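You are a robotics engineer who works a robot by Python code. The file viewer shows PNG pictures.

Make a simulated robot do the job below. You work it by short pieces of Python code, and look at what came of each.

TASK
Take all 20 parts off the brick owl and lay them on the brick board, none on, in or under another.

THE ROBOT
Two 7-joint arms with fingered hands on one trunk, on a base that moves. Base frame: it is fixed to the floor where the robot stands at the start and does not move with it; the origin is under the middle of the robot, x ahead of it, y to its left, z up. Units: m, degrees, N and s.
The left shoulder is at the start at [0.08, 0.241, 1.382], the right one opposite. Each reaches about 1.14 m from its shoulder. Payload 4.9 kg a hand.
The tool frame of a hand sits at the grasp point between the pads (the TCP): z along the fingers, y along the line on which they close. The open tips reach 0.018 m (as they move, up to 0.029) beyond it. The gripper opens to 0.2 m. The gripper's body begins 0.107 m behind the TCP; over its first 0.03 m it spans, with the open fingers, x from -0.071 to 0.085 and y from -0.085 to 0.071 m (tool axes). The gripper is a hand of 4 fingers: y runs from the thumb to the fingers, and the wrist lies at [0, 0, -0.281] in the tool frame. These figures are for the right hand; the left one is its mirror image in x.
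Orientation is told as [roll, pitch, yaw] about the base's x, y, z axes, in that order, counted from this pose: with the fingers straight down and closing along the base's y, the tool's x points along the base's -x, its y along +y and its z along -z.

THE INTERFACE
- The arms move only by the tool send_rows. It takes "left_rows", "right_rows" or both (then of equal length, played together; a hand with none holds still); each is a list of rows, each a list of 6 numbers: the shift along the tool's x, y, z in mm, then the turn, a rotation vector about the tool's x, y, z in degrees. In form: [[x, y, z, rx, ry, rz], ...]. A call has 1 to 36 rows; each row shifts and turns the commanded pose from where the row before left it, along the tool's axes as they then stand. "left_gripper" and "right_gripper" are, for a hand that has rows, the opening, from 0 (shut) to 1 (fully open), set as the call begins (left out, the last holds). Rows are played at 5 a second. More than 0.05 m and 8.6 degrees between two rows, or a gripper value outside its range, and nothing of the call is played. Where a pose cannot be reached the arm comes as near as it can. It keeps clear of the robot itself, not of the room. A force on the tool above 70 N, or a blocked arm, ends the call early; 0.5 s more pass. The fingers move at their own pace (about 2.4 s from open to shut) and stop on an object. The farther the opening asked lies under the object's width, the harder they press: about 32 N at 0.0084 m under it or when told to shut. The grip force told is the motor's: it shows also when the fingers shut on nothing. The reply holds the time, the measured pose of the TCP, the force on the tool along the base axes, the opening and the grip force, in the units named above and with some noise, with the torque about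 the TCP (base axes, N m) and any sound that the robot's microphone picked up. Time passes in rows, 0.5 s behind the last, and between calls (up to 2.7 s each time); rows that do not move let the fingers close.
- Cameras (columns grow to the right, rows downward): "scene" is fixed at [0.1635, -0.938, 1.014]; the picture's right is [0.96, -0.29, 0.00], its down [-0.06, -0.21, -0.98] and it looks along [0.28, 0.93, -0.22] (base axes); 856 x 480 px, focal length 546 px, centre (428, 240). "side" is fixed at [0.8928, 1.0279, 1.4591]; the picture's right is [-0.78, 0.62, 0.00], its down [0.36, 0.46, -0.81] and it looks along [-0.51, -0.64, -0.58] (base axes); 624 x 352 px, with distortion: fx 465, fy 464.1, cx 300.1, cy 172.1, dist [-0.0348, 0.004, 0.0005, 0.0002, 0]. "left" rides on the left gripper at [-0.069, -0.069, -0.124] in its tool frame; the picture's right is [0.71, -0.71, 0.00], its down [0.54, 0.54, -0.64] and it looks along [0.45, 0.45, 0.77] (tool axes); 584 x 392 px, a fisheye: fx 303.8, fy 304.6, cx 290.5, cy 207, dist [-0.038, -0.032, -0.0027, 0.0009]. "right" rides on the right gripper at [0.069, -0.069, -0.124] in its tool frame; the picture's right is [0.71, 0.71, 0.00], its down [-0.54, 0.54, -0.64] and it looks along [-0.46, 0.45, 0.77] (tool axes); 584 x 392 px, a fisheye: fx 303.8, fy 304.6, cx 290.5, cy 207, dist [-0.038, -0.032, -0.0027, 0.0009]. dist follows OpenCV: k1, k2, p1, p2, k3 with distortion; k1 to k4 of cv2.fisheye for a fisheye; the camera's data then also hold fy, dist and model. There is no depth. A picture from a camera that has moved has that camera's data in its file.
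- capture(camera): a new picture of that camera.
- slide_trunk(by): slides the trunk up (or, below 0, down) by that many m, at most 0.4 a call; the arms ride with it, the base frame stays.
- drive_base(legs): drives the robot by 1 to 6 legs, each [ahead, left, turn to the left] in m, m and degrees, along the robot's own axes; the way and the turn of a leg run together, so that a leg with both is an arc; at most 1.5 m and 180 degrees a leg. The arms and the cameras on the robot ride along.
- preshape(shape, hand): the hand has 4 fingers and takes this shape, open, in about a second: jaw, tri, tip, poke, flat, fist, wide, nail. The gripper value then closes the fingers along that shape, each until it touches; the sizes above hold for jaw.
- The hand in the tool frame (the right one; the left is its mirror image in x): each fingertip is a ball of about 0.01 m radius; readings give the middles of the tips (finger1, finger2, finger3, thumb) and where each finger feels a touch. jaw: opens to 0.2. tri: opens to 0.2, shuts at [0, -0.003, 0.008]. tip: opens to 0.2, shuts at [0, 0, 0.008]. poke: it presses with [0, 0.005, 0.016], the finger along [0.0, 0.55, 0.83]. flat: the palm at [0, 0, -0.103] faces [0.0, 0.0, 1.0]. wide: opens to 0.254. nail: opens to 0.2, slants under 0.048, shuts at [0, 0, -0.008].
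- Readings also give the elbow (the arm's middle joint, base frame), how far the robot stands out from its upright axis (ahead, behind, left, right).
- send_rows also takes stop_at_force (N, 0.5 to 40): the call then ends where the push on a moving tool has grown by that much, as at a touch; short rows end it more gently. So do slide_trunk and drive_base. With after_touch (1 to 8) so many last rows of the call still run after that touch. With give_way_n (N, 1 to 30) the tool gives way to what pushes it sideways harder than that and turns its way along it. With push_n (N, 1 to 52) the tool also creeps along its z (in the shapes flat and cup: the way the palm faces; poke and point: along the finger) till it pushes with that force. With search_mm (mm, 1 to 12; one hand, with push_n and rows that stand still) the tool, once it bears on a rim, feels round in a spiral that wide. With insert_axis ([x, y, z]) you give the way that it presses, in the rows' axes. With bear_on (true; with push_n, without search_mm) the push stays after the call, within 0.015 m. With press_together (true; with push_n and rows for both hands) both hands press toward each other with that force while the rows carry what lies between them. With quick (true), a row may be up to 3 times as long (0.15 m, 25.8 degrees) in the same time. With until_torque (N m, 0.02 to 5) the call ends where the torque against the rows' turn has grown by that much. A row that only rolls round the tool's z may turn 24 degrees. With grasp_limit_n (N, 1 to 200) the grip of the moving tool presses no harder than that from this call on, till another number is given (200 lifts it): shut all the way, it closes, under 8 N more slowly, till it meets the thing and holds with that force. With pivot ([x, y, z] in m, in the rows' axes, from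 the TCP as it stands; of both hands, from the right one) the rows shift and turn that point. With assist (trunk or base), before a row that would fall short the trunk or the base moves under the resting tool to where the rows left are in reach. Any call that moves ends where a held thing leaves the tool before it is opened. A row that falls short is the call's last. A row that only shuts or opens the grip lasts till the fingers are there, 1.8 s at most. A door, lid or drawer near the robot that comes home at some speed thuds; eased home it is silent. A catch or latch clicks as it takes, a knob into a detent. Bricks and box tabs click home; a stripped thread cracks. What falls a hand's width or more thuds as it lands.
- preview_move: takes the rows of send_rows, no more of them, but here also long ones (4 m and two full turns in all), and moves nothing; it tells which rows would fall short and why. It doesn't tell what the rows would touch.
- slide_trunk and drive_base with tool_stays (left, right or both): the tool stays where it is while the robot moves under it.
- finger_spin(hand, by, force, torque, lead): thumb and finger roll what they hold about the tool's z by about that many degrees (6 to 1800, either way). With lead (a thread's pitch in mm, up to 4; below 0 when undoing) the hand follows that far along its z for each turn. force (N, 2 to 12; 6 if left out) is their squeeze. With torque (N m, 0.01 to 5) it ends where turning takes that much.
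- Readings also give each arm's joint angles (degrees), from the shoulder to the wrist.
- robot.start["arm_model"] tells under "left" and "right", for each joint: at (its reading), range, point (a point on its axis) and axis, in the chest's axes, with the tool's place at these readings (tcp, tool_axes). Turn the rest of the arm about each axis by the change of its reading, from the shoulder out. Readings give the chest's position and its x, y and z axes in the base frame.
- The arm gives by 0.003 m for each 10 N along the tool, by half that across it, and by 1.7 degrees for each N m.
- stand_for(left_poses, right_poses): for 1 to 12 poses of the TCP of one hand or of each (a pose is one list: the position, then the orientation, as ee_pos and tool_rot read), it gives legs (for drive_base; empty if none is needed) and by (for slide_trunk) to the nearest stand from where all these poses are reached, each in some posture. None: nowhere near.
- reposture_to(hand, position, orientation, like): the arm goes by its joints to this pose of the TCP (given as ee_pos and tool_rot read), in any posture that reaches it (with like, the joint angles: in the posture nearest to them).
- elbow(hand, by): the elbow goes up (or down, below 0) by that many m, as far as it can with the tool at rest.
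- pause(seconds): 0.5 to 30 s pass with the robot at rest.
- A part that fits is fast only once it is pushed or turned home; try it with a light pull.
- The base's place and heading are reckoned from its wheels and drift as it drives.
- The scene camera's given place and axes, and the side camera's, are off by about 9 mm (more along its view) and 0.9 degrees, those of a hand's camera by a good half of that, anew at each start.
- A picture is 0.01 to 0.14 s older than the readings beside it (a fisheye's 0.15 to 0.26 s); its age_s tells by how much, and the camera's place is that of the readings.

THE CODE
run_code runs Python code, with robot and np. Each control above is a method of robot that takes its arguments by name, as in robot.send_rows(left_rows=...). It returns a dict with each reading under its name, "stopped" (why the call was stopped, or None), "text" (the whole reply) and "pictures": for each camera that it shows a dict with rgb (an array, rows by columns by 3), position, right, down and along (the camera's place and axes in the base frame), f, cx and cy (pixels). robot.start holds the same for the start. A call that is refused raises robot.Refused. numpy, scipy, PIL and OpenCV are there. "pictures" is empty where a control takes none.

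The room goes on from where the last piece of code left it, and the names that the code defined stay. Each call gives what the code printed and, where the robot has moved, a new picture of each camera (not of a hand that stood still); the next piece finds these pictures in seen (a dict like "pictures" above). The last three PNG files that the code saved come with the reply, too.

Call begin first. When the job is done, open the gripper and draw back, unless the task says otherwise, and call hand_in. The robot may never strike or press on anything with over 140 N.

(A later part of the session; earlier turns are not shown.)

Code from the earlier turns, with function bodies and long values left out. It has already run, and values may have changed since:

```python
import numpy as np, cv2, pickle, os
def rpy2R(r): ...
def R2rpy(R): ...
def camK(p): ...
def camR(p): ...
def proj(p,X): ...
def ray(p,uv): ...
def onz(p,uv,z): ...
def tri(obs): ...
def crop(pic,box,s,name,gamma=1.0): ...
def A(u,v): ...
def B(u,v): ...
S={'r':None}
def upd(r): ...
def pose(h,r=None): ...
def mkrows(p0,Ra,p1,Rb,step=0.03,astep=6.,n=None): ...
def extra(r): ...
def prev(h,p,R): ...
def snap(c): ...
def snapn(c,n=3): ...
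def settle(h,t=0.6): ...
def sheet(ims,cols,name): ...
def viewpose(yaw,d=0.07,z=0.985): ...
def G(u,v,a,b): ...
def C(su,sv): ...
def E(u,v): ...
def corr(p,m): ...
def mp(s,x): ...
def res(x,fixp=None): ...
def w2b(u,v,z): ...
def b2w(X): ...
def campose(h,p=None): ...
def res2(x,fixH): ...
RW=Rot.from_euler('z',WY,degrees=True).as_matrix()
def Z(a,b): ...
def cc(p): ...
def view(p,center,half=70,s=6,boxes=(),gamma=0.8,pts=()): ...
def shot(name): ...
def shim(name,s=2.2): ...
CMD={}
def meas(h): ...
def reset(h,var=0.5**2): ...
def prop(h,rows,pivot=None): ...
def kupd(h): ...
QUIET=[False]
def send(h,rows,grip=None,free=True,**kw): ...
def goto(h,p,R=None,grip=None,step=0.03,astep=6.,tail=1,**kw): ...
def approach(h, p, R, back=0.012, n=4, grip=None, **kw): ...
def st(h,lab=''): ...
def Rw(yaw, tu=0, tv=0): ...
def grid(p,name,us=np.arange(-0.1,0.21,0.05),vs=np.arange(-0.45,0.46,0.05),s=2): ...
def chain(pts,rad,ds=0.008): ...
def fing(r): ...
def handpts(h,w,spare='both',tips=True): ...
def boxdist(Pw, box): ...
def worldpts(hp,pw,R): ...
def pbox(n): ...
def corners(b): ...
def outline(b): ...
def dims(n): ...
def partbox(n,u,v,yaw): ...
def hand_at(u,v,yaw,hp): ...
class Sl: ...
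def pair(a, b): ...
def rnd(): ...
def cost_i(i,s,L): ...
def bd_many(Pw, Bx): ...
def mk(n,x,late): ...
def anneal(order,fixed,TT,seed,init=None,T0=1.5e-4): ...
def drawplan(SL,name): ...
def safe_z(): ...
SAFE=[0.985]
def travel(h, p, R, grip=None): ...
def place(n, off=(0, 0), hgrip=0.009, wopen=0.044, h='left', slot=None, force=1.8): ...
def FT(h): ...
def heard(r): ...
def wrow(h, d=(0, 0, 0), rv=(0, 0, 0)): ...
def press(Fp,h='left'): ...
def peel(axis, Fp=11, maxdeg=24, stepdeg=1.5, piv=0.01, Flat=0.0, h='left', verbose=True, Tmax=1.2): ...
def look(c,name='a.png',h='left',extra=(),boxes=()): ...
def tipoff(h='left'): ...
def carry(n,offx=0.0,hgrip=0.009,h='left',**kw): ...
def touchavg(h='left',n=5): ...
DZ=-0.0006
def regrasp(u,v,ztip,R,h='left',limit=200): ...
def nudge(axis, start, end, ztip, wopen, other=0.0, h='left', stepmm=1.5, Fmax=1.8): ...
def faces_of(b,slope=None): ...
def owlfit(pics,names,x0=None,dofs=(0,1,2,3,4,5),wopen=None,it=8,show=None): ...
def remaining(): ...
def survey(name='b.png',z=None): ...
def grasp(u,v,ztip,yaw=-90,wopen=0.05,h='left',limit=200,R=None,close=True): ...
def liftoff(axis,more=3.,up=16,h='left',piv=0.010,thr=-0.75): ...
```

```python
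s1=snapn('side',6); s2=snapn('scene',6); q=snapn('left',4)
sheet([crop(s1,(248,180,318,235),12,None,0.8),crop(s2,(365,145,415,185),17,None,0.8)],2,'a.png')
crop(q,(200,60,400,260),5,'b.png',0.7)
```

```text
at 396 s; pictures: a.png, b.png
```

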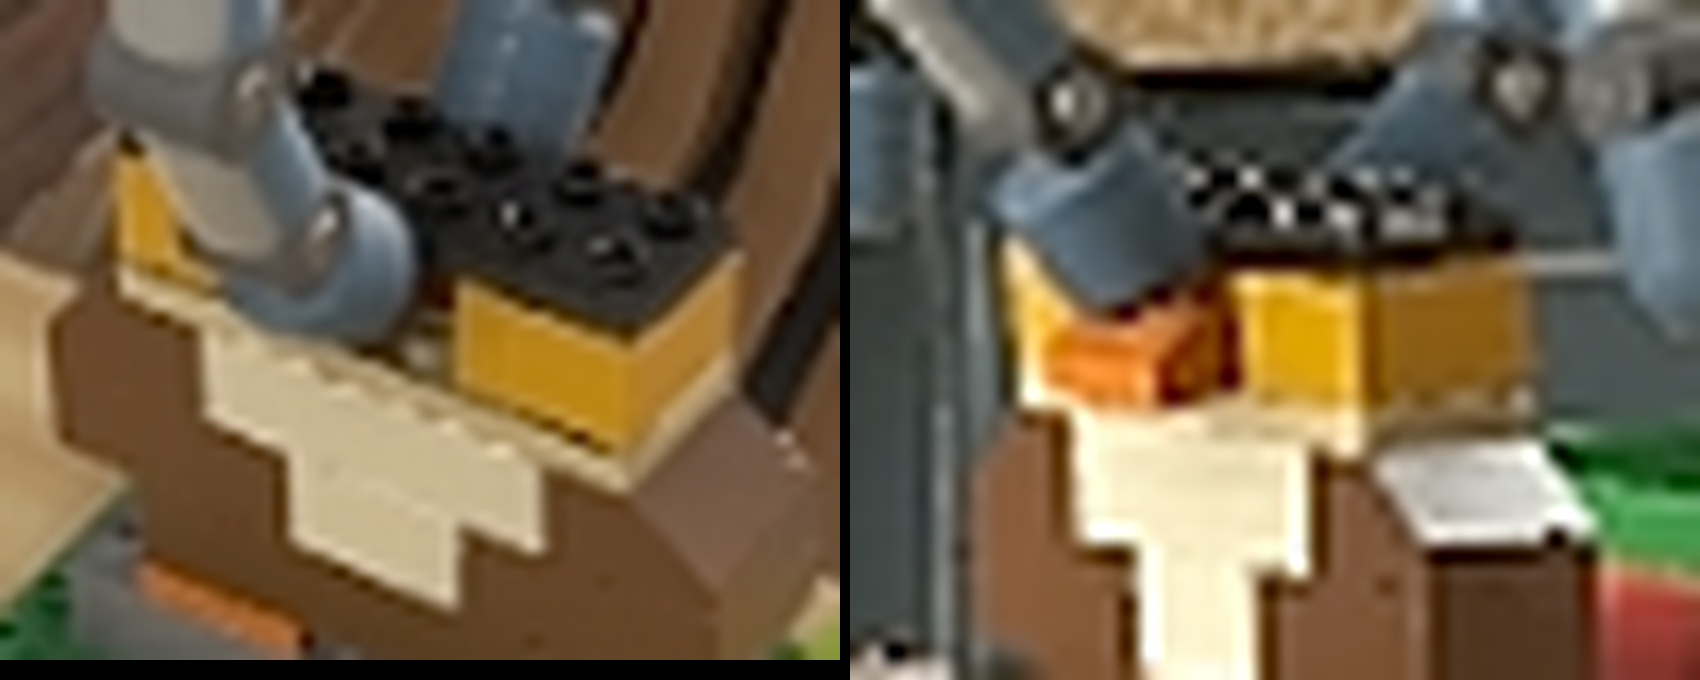

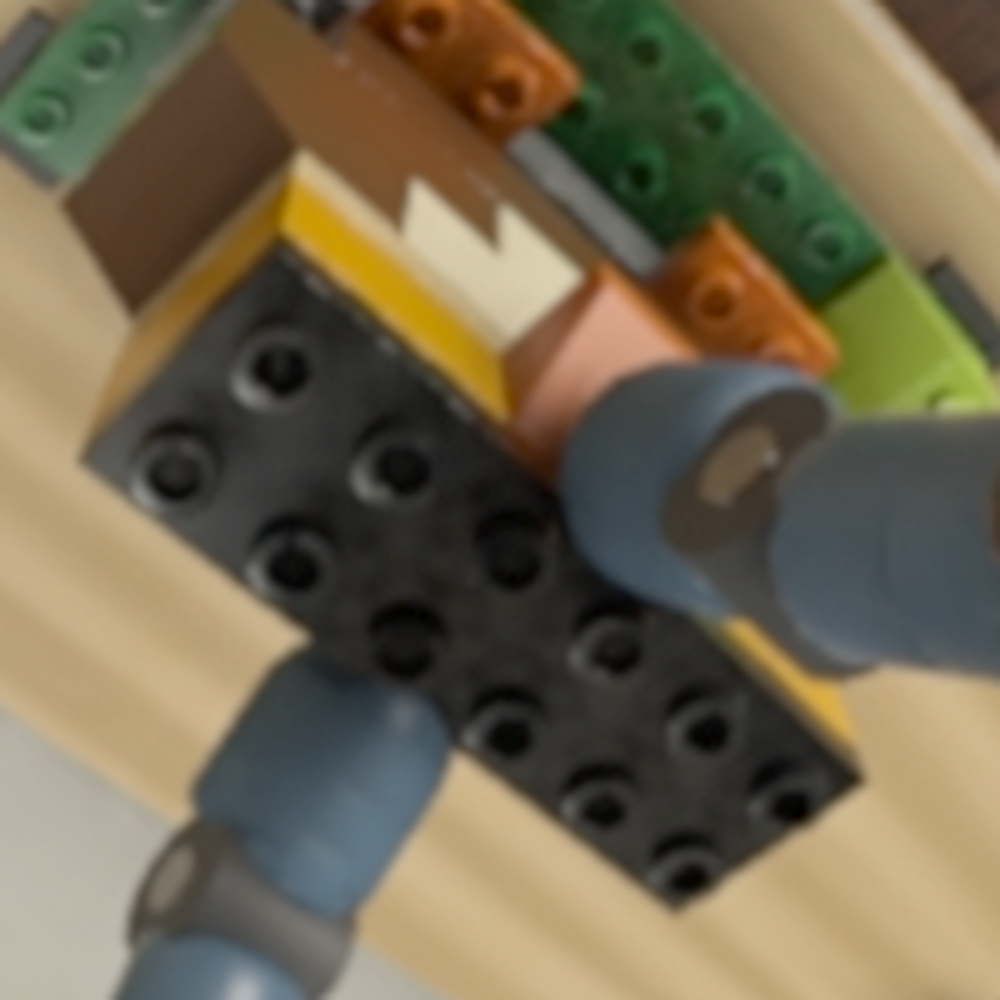

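```python
press(8)
ax=np.array([0,1.,0]); QUIET[0]=True
for i in range(9):
    F,T=FT('left'); M=CMD['left']['R'].T@RW; pv=M@np.array([-0.014,0,0])+[0,0,0.008]
    r=send('left',[wrow('left',(float(np.clip(F[0]*0.1,-.5,.5)),0,float(np.clip((F[2]-18)*0.25,-1.2,.8))),ax*1.2)]+[[0]*6]*2,free=False,pivot=[float(x) for x in pv]); st('left',str(heard(r)))
    if FT('left')[1][1]<-0.08: break
QUIET[0]=False
def zoom(name='a.png',box1=(248,180,318,235),box2=(365,145,415,185)):
    s1=snapn('side',4); s2=snapn('scene',4); sheet([crop(s1,box1,12,None,0.8),crop(s2,box2,17,None,0.8)],2,name)
zoom()
```

```text
pressed t=398.2 cmd=[ -2.2   0.8 916.7] W=[ -3.3   0.3 918.8] rpy=[  4.    0.  -89.8] F=[-1.5  0.8  8.4] T=[-0.01  0.5   0.02] w=27.0 g=32.3 touch=[None, [-0.1, 16.6, 7.7], None, [0.0, -18.7, 12.2]]
[] t=398.9 cmd=[ -2.2   0.8 915.2] W=[ -2.7   0.3 919.1] rpy=[  3.1   0.2 -89.8] F=[-2.7  0.1 10.3] T=[-0.02  0.41 -0.04] w=27.3 g=32.0 touch=[None, [-0.1, 15.3, 8.3], None, [0.0, -18.0, 11.1]]
[] t=399.6 cmd=[ -2.3   0.8 913.8] W=[ -2.3   0.3 918.2] rpy=[  2.    0.  -89.7] F=[-1.5 -0.6 12. ] T=[-0.06  0.32  0.  ] w=27.6 g=31.9 touch=[None, [-0.1, 16.3, 7.4], None, [0.5, -18.0, 11.3]]
[] t=400.4 cmd=[ -2.3   0.8 912.3] W=[ -2.2   1.2 917.4] rpy=[  1.    0.  -89.7] F=[-0.6 -0.9 15.1] T=[-0.04  0.24  0.03] w=27.6 g=32.3 touch=[None, [-1.0, 16.2, 7.3], None, [0.1, -17.7, 9.7]]
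[] t=401.1 cmd=[ -2.2   0.8 911.3] W=[ -1.9   0.8 917. ] rpy=[  0.   -0.  -89.7] F=[ 0.4 -0.8 18. ] T=[0.   0.12 0.04] w=28.1 g=32.5 touch=[None, [-0.2, 16.4, 7.0], None, [0.2, -17.1, 9.9]]
[] t=401.8 cmd=[ -2.    0.8 911. ] W=[ -1.8   1.6 918.2] rpy=[ -1.    0.1 -89.8] F=[ 0.6 -1.4 17.9] T=[ 0.01 -0.08 -0.01] w=28.1 g=31.3 touch=[None, [-1.1, 16.0, 7.1], None, [0.0, -16.9, 8.8]]
[] t=402.5 cmd=[ -1.8   0.8 910.6] W=[ -0.9   1.4 917.5] rpy=[ -2.   -0.  -89.7] F=[-0.9 -0.6 17. ] T=[-0.01 -0.06  0.01] w=28.1 g=32.1 touch=[None, [-0.8, 16.0, 7.2], None, [-0.2, -16.8, 9.1]]
[] t=403.2 cmd=[ -1.7   0.8 910.1] W=[ -0.6   0.8 917. ] rpy=[ -3.1  -0.1 -90. ] F=[ 0.5 -0.1 17.8] T=[ 0.01 -0.05  0.04] w=28.2 g=32.4 touch=[None, [-0.8, 15.8, 7.4], None, [-0.3, -17.4, 8.0]]
[] t=403.9 cmd=[ -1.5   0.8 909.7] W=[ -0.2   1.3 916.8] rpy=[ -4.3  -0.1 -89.9] F=[ 1.1 -0.3 18.7] T=[-0.03 -0.05  0.06] w=28.2 g=32.0 touch=[None, [0.7, 16.1, 7.0], None, [0.5, -17.3, 6.5]]
[] t=404.7 cmd=[ -1.2   0.8 909.6] W=[  0.2   0.9 915.9] rpy=[ -5.5   0.  -89.8] F=[ 2.  -0.5 18. ] T=[ 0.01 -0.11 -0.02] w=28.2 g=31.9 touch=[None, [-0.4, 16.1, 7.2], None, [0.5, -17.2, 7.2]]
at 405 s; pictures: scene, left, side, a.png
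```

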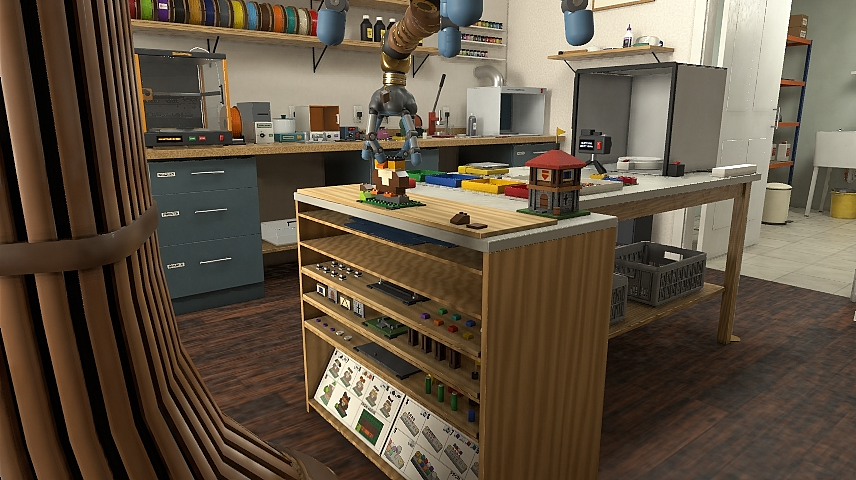

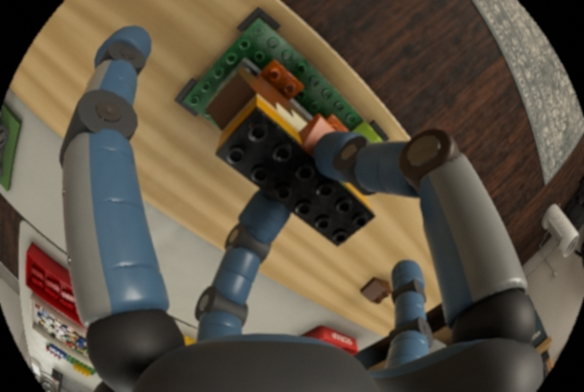

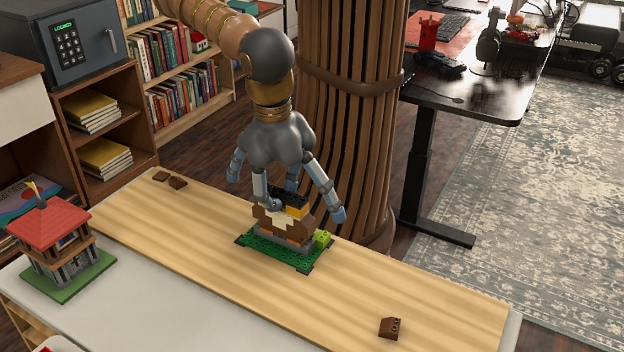

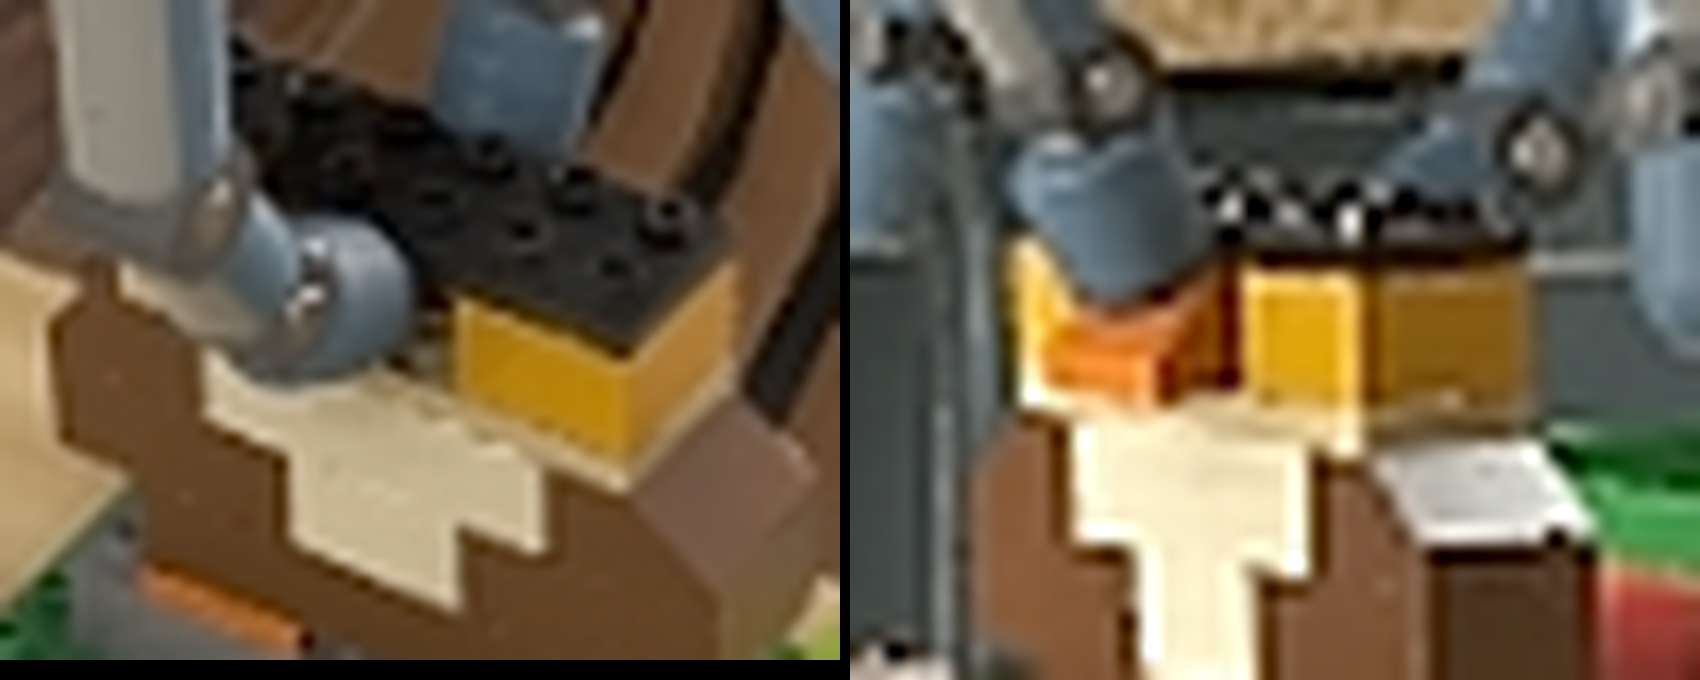

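```python
def unload(h='left'):
    for i in range(12):
        F,T=FT(h)
        if F[2]<2: break
        send(h,[wrow(h,(0,0,min(2.5,F[2]*0.4)))]+[[0]*6]*2,free=False)
def letgo(h='left',w=0.056,up=0.04):
    unload(h); send(h,[[0]*6]*3,grip=w/0.2,free=False); reset(h); goto(h,CMD[h]['p']+[0,0,up],step=0.01)
letgo(up=0.07)
goto('left',w2b(0,0.001,0.99),Rw(-90))
upd(robot.preshape(shape='poke',hand='left')); settle('left',1.5); print(S['r']['left_fingertips'])
goto('left',w2b(0.0,0.001,0.945),Rw(-90),step=0.01)
QUIET[0]=True; r=send('left',[[0,0,1,0,0,0]]*20,stop_at_force=3); QUIET[0]=False; st('left')
for i in range(14):
    r=send('left',[[0,0,1.8,0,0,0]]+[[0]*6]*2,free=False); st('left')
    if FT('left')[0][2]>42 or r['stopped']: break
zoom()
```

```text
EXTRA: ['heard: pop']
  EXTRA: ['heard: click']
[[-0.0337, 0.0, -0.0385], [-0.0004, 0.0345, -0.0387], [0.0337, 0.0004, -0.0387], [-0.0006, -0.0007, 0.0074]]
 t=419.5 cmd=[  0.2   1.1 934. ] W=[  0.2   1.1 934. ] rpy=[ -0.2   0.1 -89.9] F=[-0.7  0.4  2.2] T=[ 0.02  0.02 -0.04] w=0.0 g=0.0 touch=[None, None, None, [-0.2, 3.3, 16.5]]
 t=420.3 cmd=[  0.2   1.1 932.2] W=[  0.2   1.2 933.7] rpy=[ -0.2   0.1 -89.9] F=[-0.9 -0.4  5.1] T=[0.   0.04 0.02] w=0.0 g=0.1 touch=[None, None, None, [0.2, 0.1, 18.7]]
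 t=421.0 cmd=[  0.2   1.1 930.4] W=[ -0.3   1.4 932.9] rpy=[ -0.2   0.1 -89.9] F=[-2.4  1.   9.1] T=[0.01 0.05 0.02] w=0.0 g=0.1 touch=[None, None, None, [-1.0, -0.9, 18.5]]
  EXTRA: ['heard: click, click']
 t=422.0 cmd=[  0.2   1.1 928.6] W=[  0.3   1.4 932.5] rpy=[ -0.2   0.1 -89.9] F=[-3.   0.1 12.2] T=[-0.01  0.04  0.02] w=0.0 g=0.1 touch=[None, None, None, [-1.0, 1.7, 17.6]]
  EXTRA: ['heard: click']
 t=423.1 cmd=[  0.2   1.1 926.8] W=[  0.6   0.7 932.5] rpy=[ -0.1   0.1 -90. ] F=[-2.7 -0.5 15.1] T=[-0.01  0.    0.02] w=0.0 g=0.0 touch=[None, None, None, [0.0, 0.9, 18.1]]
 t=424.2 cmd=[  0.2   1.1 925. ] W=[  0.9  -0.  932.1] rpy=[  0.   0. -90.] F=[-1.6 -1.3 18.4] T=[-0.07 -0.01 -0.01] w=0.0 g=0.1 touch=[None, None, None, [-0.1, 0.9, 18.4]]
 t=425.3 cmd=[  0.2   1.1 923.2] W=[  1.7   0.7 932.2] rpy=[  0.    0.1 -89.9] F=[-1.9 -1.  26.2] T=[ 0.01  0.03 -0.03] w=0.0 g=0.1 touch=[None, None, None, [-0.4, 0.5, 18.7]]
 t=426.4 cmd=[  0.2   1.2 921.4] W=[  1.6   0.8 931.7] rpy=[  0.    0.1 -89.9] F=[-2.3 -1.  29.8] T=[-0.03  0.01 -0.02] w=0.0 g=0.1 touch=[None, None, None, [-0.4, 0.0, 18.1]]
 t=427.5 cmd=[  0.2   1.2 919.6] W=[ -1.    0.5 930.5] rpy=[  0.1   0.1 -89.9] F=[-1.6 -0.8 32. ] T=[-0.01 -0.01  0.01] w=0.0 g=0.0 touch=[None, None, None, [-1.5, 2.2, 17.6]]
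 t=428.2 cmd=[  0.2   1.2 917.8] W=[ -0.9   0.5 930.7] rpy=[  0.1   0.1 -89.9] F=[-3.4 -1.2 36. ] T=[-0.04  0.04 -0.01] w=0.0 g=0.1 touch=[None, None, None, [-0.6, 2.4, 18.0]]
 t=429.0 cmd=[  0.2   1.2 916. ] W=[ -1.    0.5 930.1] rpy=[  0.1   0.1 -89.9] F=[-4.  -1.8 39.7] T=[-0.05  0.04  0.  ] w=0.0 g=0.1 touch=[None, None, None, [-0.5, 0.3, 16.8]]
 t=430.1 cmd=[  0.2   1.2 914.2] W=[ -2.3   1.  929.7] rpy=[  0.2   0.2 -89.9] F=[-3.9  0.2 42.3] T=[-0.04 -0.05  0.  ] w=0.0 g=0.0 touch=[None, None, None, [-1.3, 4.9, 15.7]]
at 430 s; pictures: scene, left, side, a.png
```

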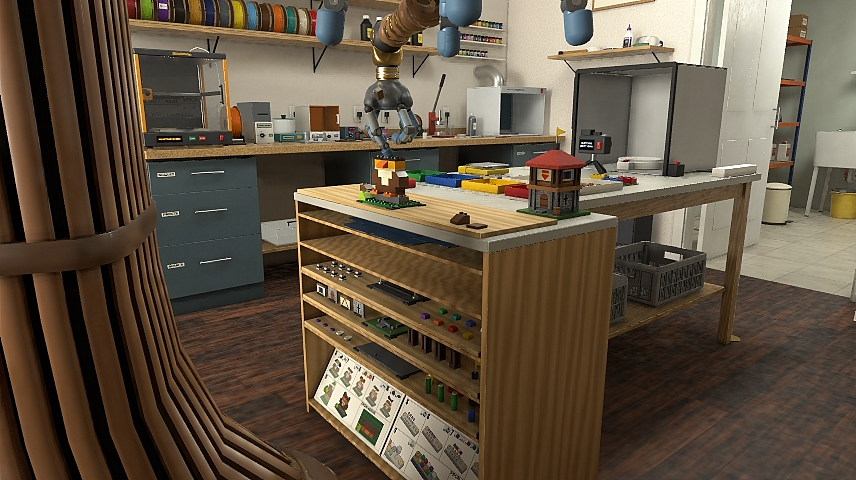

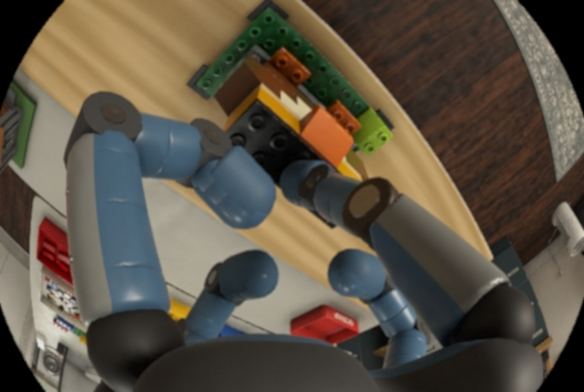

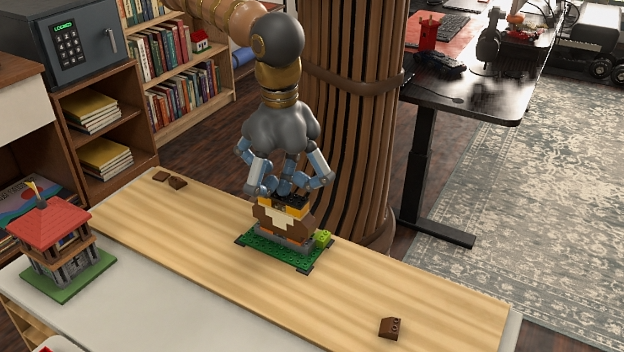

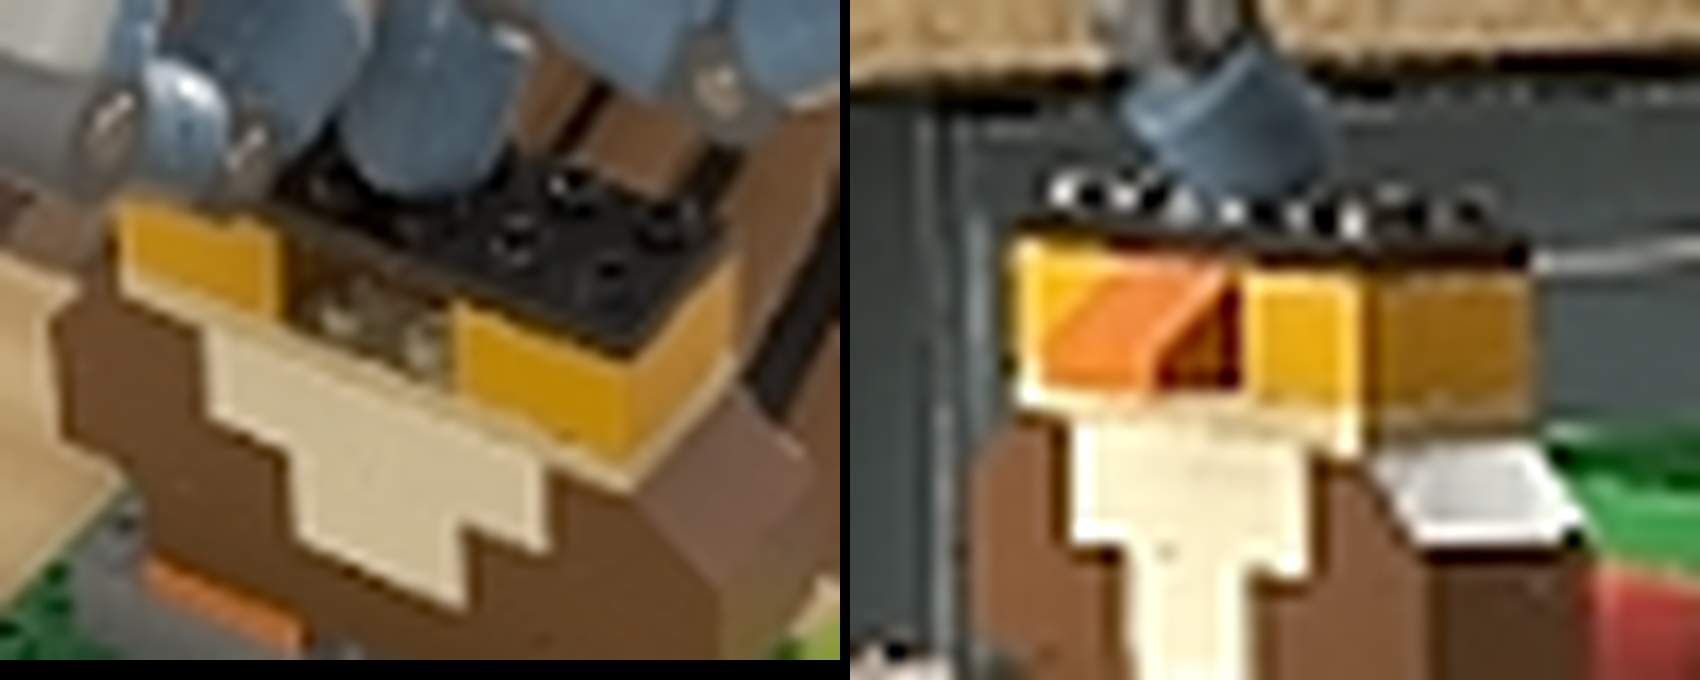

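```python
unload(); reset('left'); goto('left',w2b(0,0.001,0.99),Rw(-90),step=0.01)
upd(robot.preshape(shape='tip',hand='left')); print(heard(S['r'])); send('left',[[0]*6]*3,grip=0.28)
def peel(axis,Fp=11,maxdeg=24,stepdeg=1.5,piv=0.010,Flat=0.,h='left',verbose=True,Tmax=1.2,latramp=0.35,stop_pop=True):
    ax=np.array(axis,float); lean=np.cross(ax,[0,0,1]); a=0; QUIET[0]=True; Tpk=0; pops=0
    while a<maxdeg:
        F,T=FT(h); M=CMD[h]['R'].T@RW
        pv=M@(lean*piv)+np.array([0,0,0.008])
        fl=Flat*np.clip(0.3+(-T@ax)/latramp,0,1)
        dz=np.clip((F[2]-Fp)*0.25,-0.8,0.8); dl=np.clip((F@lean-fl)*0.25,-1.0,1.0)
        r=send(h,[wrow(h,lean*dl+[0,0,dz],ax*stepdeg)]+[[0]*6]*2,free=False,pivot=[float(x) for x in pv]); a+=stepdeg
        F,T=FT(h); t=r.get(h+'_touch') or [None]*4; f=np.array(r[h+'_fingertips'])*1000; pops+=r['text'].count('pop')
        g=lambda k:None if t[k] is None else np.round(np.array(t[k])[1:]*1000-f[k,1:],1)
        print(f"  a={a:.1f} F={np.round(F,1)} T={-T@ax:.2f} w={r[h+'_grip_width']*1000:.1f} W={np.round(b2w(meas(h)[0])*1000,1)} f2={np.round(f[1,1:],1)}{g(1)} th={np.round(f[3,1:],1)}{g(3)}",heard(r),r['stopped'] or '')
        Tpk=max(Tpk,-T@ax)
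        if (heard(r) and stop_pop) or r['stopped'] or -T@ax>Tmax or (stop_pop and -T@ax<Tpk-0.15): break
    QUIET[0]=False
    return pops,a
if grasp(-0.0005,0.001,Z(5,2)+0.0048,R=Rw(-90,0,-3.5),wopen=0.056,close=False):
    send('left',[[0]*6]*3,grip=0.10,grasp_limit_n=200,free=False); st('left'); print(touchavg(n=2))
    press(7); ok,a=peel((0,1,0),Fp=8,Flat=5.5,maxdeg=15,piv=0.004)
zoom()
```

```text
[]
at t=451.6 cmd=[ -1.    1.  919.5] W=[ -1.5   1.  918.7] rpy=[  3.4  -0.1 -89.9] F=[-0.3 -0.5 -0.6] T=[-0.01  0.04  0.  ] w=56.1 g=0.0 touch=None
 t=453.4 cmd=[ -1.    1.  919.5] W=[ -2.    0.4 920.3] rpy=[  3.1  -0.2 -89.9] F=[-1.  -0.3  2.1] T=[-0.    0.19  0.  ] w=28.3 g=4.5 touch=[None, [0.0, 16.7, 8.0], None, [0.5, -24.5, 18.3]]
(array([  0.2,  16. ,   7.8,   0.5, -25.1,  18.1]), array([  0.4,  23. ,   8. ,  -0.8, -24.5,   7.7]))
pressed t=455.8 cmd=[ -1.    1.  917.1] W=[ -1.7   0.8 919.8] rpy=[  3.   -0.1 -89.8] F=[-2.1  1.4  7.7] T=[ 0.03  0.28 -0.03] w=28.2 g=5.4 touch=[None, [-0.1, 16.1, 7.2], None, [0.5, -24.8, 18.0]]
  a=1.5 F=[-1.5 -0.7  7.3] T=-0.21 w=28.5 W=[ -1.6   0.6 920. ] f2=[23.  8.][-6.7  0.4] th=[-24.1   8.7][0.5 9.5] []
at 457 s; pictures: scene, left, side, a.png
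```

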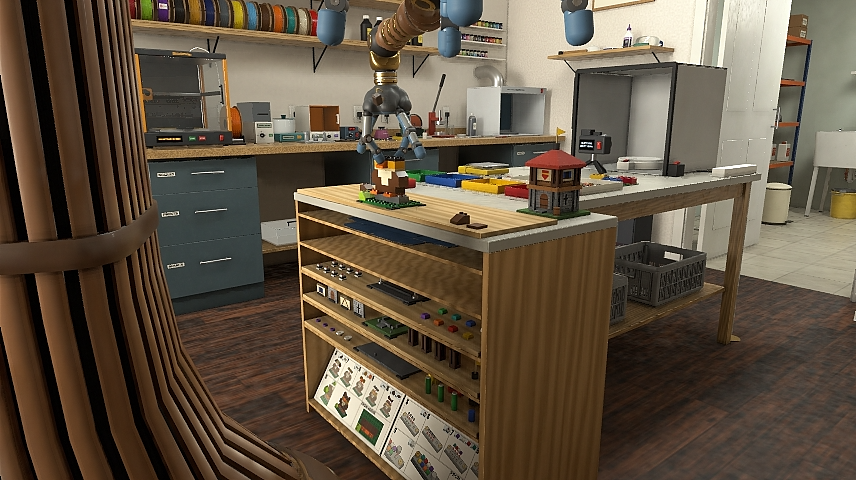

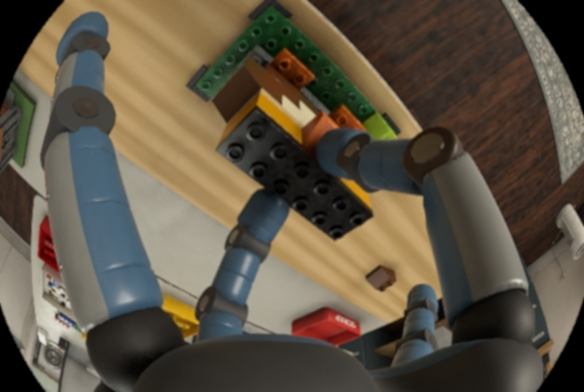

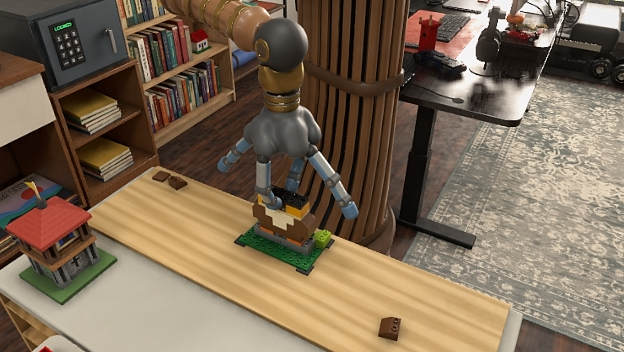

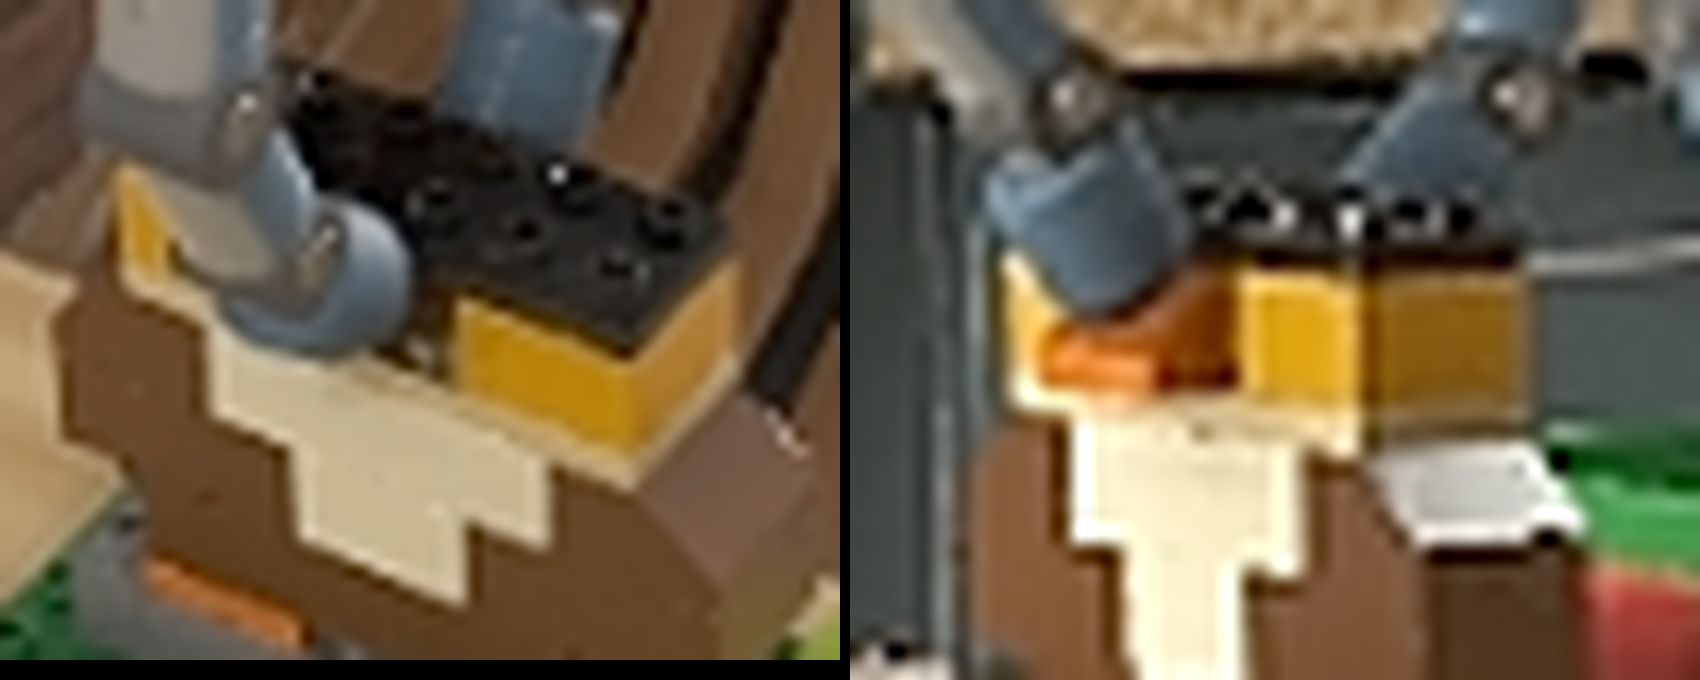

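```python
letgo(w=0.06,up=0.03)
def peel(axis,Fp=11,maxdeg=24,stepdeg=1.5,piv=0.006,Flat=0.,h='left',Tmax=1.2,latramp=0.6,stop_pop=True,zarm=0.):
    # zarm: offset (m) along the turn axis from the TCP to where the counter-push should act
    ax=np.array(axis,float); lean=np.cross(ax,[0,0,1]); a=0; QUIET[0]=True; Tpk=-1; pops=0
    while a<maxdeg:
        F,T=FT(h); M=CMD[h]['R'].T@RW
        pv=M@(lean*piv)+np.array([0,0,0.008])
        fl=Flat*np.clip(0.2+(-T@ax)/latramp,0,1)
        dz=np.clip((F[2]-Fp)*0.25,-0.8,0.8); dl=np.clip((F@lean-fl)*0.25,-1.0,1.0); da=np.clip(F@ax*0.1,-0.4,0.4)
        Tz=np.cross(ax*zarm,lean*fl)[2]; dy=np.clip((T[2]-Tz)*6,-0.8,0.8) if zarm else 0.
        r=send(h,[wrow(h,lean*dl+ax*da+[0,0,dz],ax*stepdeg+[0,0,dy])]+[[0]*6]*2,free=False,pivot=[float(x) for x in pv]); a+=stepdeg
        F,T=FT(h); t=r.get(h+'_touch') or [None]*4; f=np.array(r[h+'_fingertips'])*1000; pops+=''.join(heard(r)).count('pop')
        g=lambda k:None if t[k] is None else np.round(np.array(t[k])[1:]*1000-f[k,1:],1)
        print(f"  a={a:.1f} F={np.round(F,1)} T={-T@ax:.2f} Tz={T[2]:.2f} w={r[h+'_grip_width']*1000:.1f} g={r[h+'_grasp_force']} W={np.round(b2w(meas(h)[0])*1000,1)} f2={np.round(f[1,1:],1)}{g(1)} th={np.round(f[3,1:],1)}{g(3)}",heard(r),r['stopped'] or '')
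        Tpk=max(Tpk,-T@ax)
        if (heard(r) and stop_pop) or r['stopped'] or -T@ax>Tmax or (stop_pop and -T@ax<Tpk-0.15) or r[h+'_grip_width']<S.get('wmin',0.023): break
    QUIET[0]=False
    return pops,a
if grasp(-0.0005,-0.0295,Z(5,2)+0.0042,R=Rw(-90,0,-3.5),wopen=0.056,close=False):
    send('left',[[0]*6]*4,grip=0.085,grasp_limit_n=200,free=False); st('left'); print(touchavg(n=2))
    if S['r']['left_grasp_force']>25:
        press(5); ok,a=peel((0,1,0),Fp=6,Flat=5.5,maxdeg=15,piv=0.003,zarm=0.03)
zoom()
```

```text
at t=469.6 cmd=[ -1.  -29.4 919. ] W=[ -1.7 -28.9 919.2] rpy=[  3.6   0.2 -89.9] F=[ 1.  -0.2 -0.1] T=[ 0.05 -0.01 -0.05] w=57.2 g=0.1 touch=None
 t=471.5 cmd=[ -1.  -29.4 919. ] W=[ -1.7 -28.9 918.9] rpy=[  3.6   0.1 -90. ] F=[-0.3  0.2  0.2] T=[ 0.01  0.03 -0.02] w=31.5 g=32.0 touch=[None, [-0.1, 15.7, 5.6], None, [-0.3, -15.8, 7.0]]
(array([ -0. ,  15.8,   6. ,   0.4, -15.4,   6.7]), array([ -0.2,  22.6,   7.1,  -0.3, -22.3,   6.7]))
pressed t=474.5 cmd=[ -1.  -29.4 915. ] W=[ -1.4 -28.4 916.1] rpy=[  3.5   0.  -89.9] F=[-1.3 -2.9  4.3] T=[-0.01  0.09  0.  ] w=31.5 g=32.2 touch=[None, [1.2, 16.4, 6.8], None, [-0.2, -15.0, 6.2]]
  a=1.5 F=[ 0.5 -2.7  5.5] T=-0.03 Tz=0.03 w=31.7 g=32.3 W=[ -0.9 -28.7 916.1] f2=[22.4  6.8][-6.5 -0.7] th=[-21.1   5.9][5.2 0.9] [] 
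  a=3.0 F=[-0.  -2.5  5. ] T=0.07 Tz=0.04 w=31.9 g=32.1 W=[ -0.1 -28.7 915.9] f2=[22.4  6.8][-6.3 -0.6] th=[-21.1   5.9][4.8 0.6] [] 
  a=4.5 F=[ 3.2 -0.3  4.1] T=0.15 Tz=-0.01 w=32.0 g=32.3 W=[ -0.4 -29.6 916.1] f2=[22.4  6.8][-5.7  0. ] th=[-21.1   5.9][ 5.1 -0.2] [] 
  a=6.0 F=[2.1 0.4 5.2] T=0.19 Tz=-0.01 w=32.0 g=32.3 W=[  0.3 -29.4 916.5] f2=[22.4  6.8][-5.5 -0.2] th=[-21.1   5.9][ 5.  -0.2] [] 
  a=7.5 F=[3.4 0.3 4.5] T=0.28 Tz=-0.02 w=32.3 g=32.0 W=[  0.2 -29.4 915.8] f2=[20.3  5.4][-4.4  0. ] th=[-21.8   7.4][ 5.6 -1.1] [] 
  a=9.0 F=[ 4.1 -0.5  7.2] T=0.26 Tz=-0.06 w=31.7 g=32.3 W=[  1.  -28.4 916.5] f2=[20.3  5.4][-3.5  0.7] th=[-21.8   7.4][ 5.5 -1.1] [] 
  a=10.5 F=[ 3.1 -0.6  5.5] T=0.33 Tz=-0.05 w=31.6 g=32.0 W=[  1.5 -28.9 916.5] f2=[20.3  5.4][-5.2  0.8] th=[-21.8   7.4][ 6.6 -1.2] [] 
  a=12.0 F=[2.3 0.8 4.2] T=0.30 Tz=-0.10 w=32.0 g=31.7 W=[  2.1 -28.9 915.2] f2=[20.3  5.4][-5.4  0.1] th=[-23.6   7.4][ 6.7 -1.3] [] 
  a=13.5 F=[ 2.3 -0.6  3.8] T=0.33 Tz=-0.08 w=32.1 g=32.2 W=[  2.2 -28.3 915.5] f2=[20.2  4.7][-5.1  0.5] th=[-23.6   7.4][ 6.2 -1.5] [] 
  a=15.0 F=[ 3.9 -0.1  5.1] T=0.48 Tz=-0.11 w=32.1 g=32.1 W=[  2.  -28.  915.9] f2=[20.6  4.9][-5.6  2.1] th=[-23.6   7.4][ 6.5 -1.2] []
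at 482 s; pictures: scene, left, side, a.png
```

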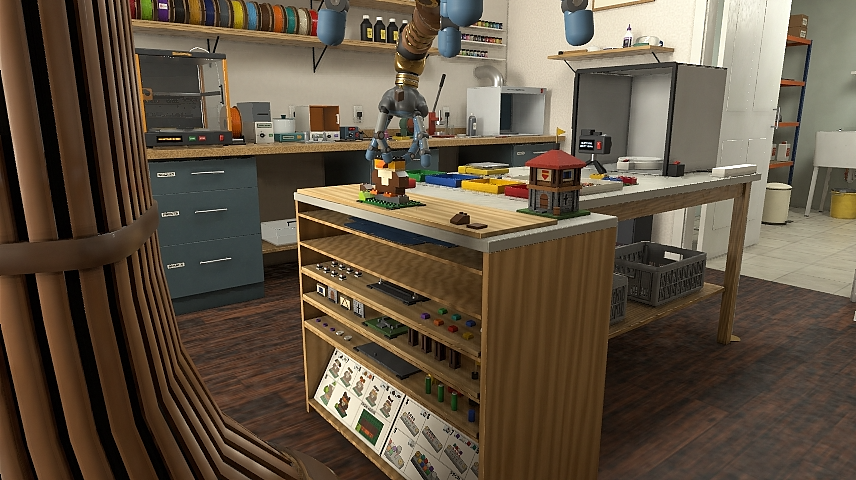

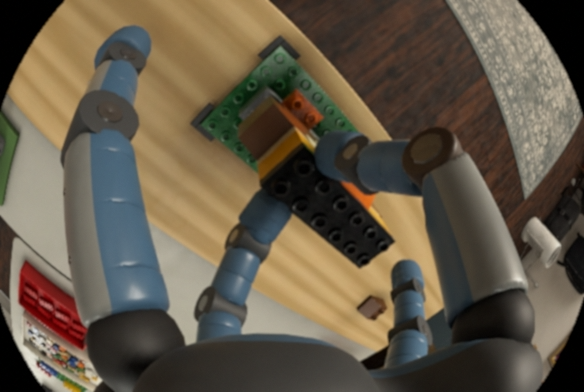

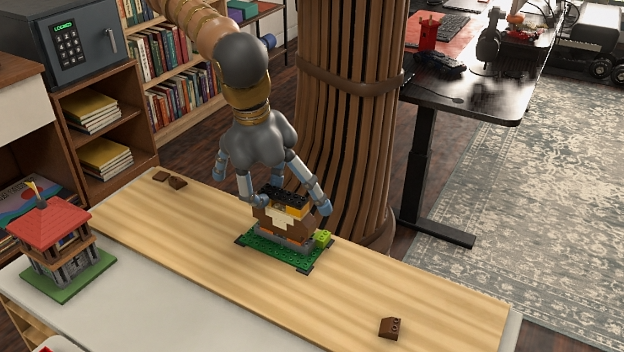

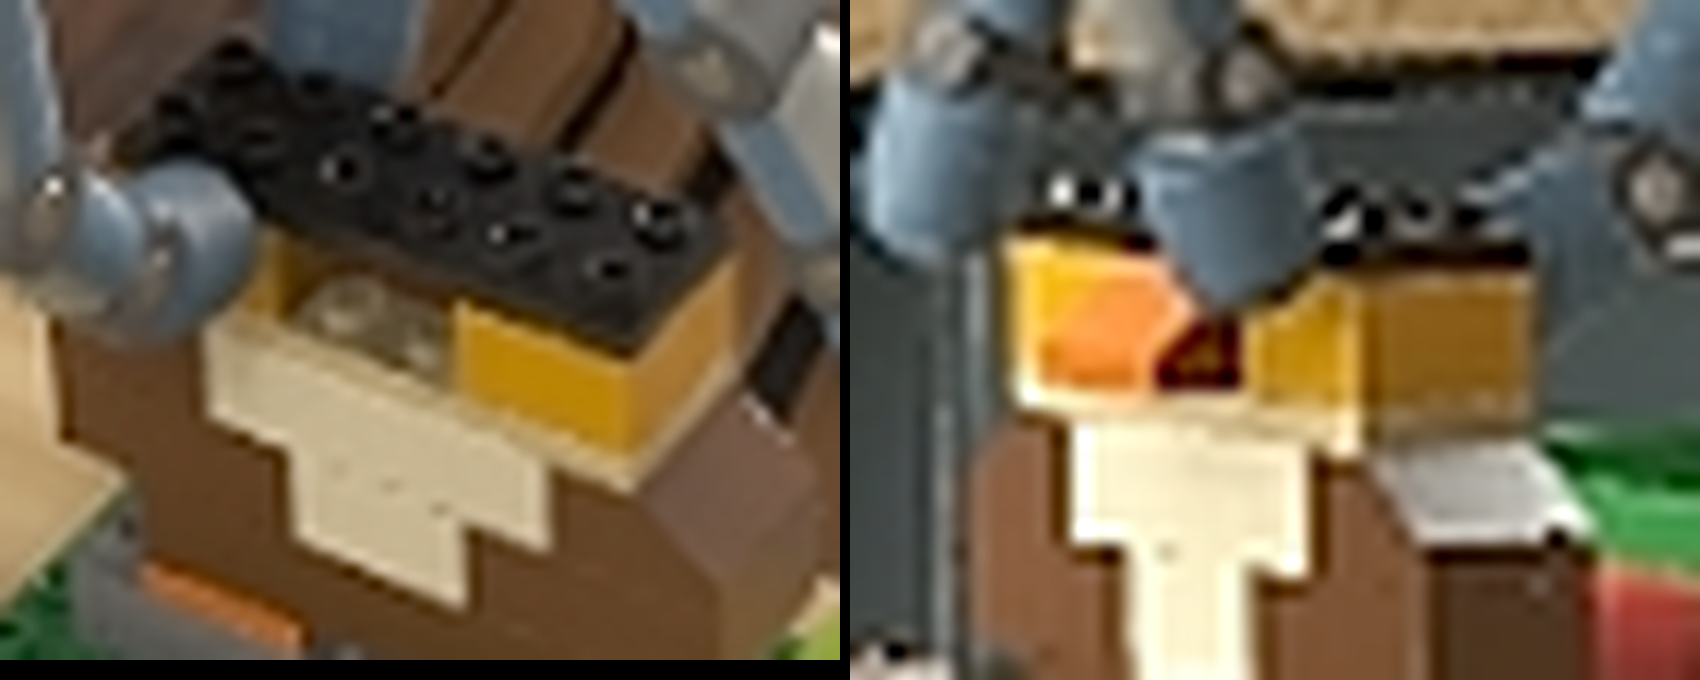

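```python
for i in range(8):
    r=settle('left',0.7); F,T=FT('left'); print(np.round(F,1),np.round(T,2),heard(r),r['left_touch'][1],r['left_touch'][3])
st('left')
```

```text
[4.3 0.3 4.7] [ 0.   -0.19 -0.1 ] [] [0.0002, 0.0165, 0.0051] [-0.0003, -0.0157, 0.0056]
[ 1.9 -0.4  2.5] [ 0.02 -0.39 -0.16] [] [0.0017, 0.0187, 0.0101] [-0.0001, -0.0145, 0.0046]
[ 1.5 -1.   2.7] [ 0.02 -0.44 -0.14] [] [0.0021, 0.0187, 0.0093] [-0.0002, -0.0135, 0.0054]
[ 2.2 -0.5  2.5] [ 0.03 -0.42 -0.19] [] [0.0022, 0.0194, 0.0094] [-0.0005, -0.0141, 0.0049]
[ 2.2 -0.5  3. ] [ 0.04 -0.42 -0.11] [] [0.0029, 0.0194, 0.0091] [-0.0003, -0.0137, 0.0056]
[ 2.2 -0.6  2.5] [-0.01 -0.4  -0.16] [] [0.0027, 0.0199, 0.0097] [-0.0005, -0.0139, 0.005]
[ 2.2 -0.3  2.7] [-0.02 -0.39 -0.13] [] [0.0013, 0.0192, 0.0101] [0.0002, -0.0143, 0.0044]
[ 2.2 -0.5  3. ] [ 0.01 -0.35 -0.16] ['heard: pop'] [0.0022, 0.0182, 0.0103] [-0.0003, -0.0135, 0.0056]
 t=487.5 cmd=[ -0.9 -30.5 912.9] W=[  0.8 -28.9 914.5] rpy=[-10.8   0.6 -86.8] F=[ 2.2 -0.5  3. ] T=[ 0.01 -0.35 -0.16] w=30.2 g=32.0 touch=[None, [2.2, 18.2, 10.3], None, [-0.3, -13.5, 5.6]]
at 488 s; pictures: scene, side
```

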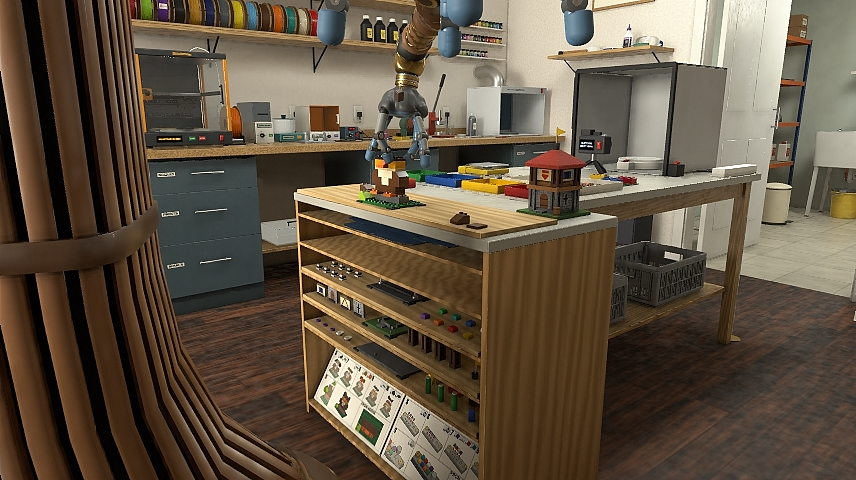

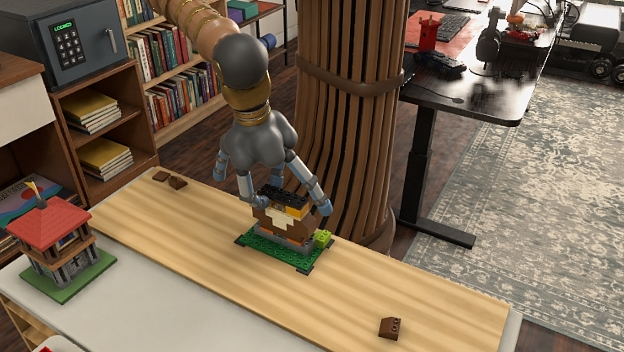

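```python
zoom(); q=snapn('left',4); crop(q,(220,80,420,280),5,'b.png',0.7); print(S['r']['left_fingertips'])
```

```text
[[-0.1161, -0.0005, 0.0076], [-0.0003, 0.0218, 0.0068], [0.1164, 0.0001, 0.0071], [0.0001, -0.0192, 0.0061]]
at 488 s; pictures: a.png, b.png
```

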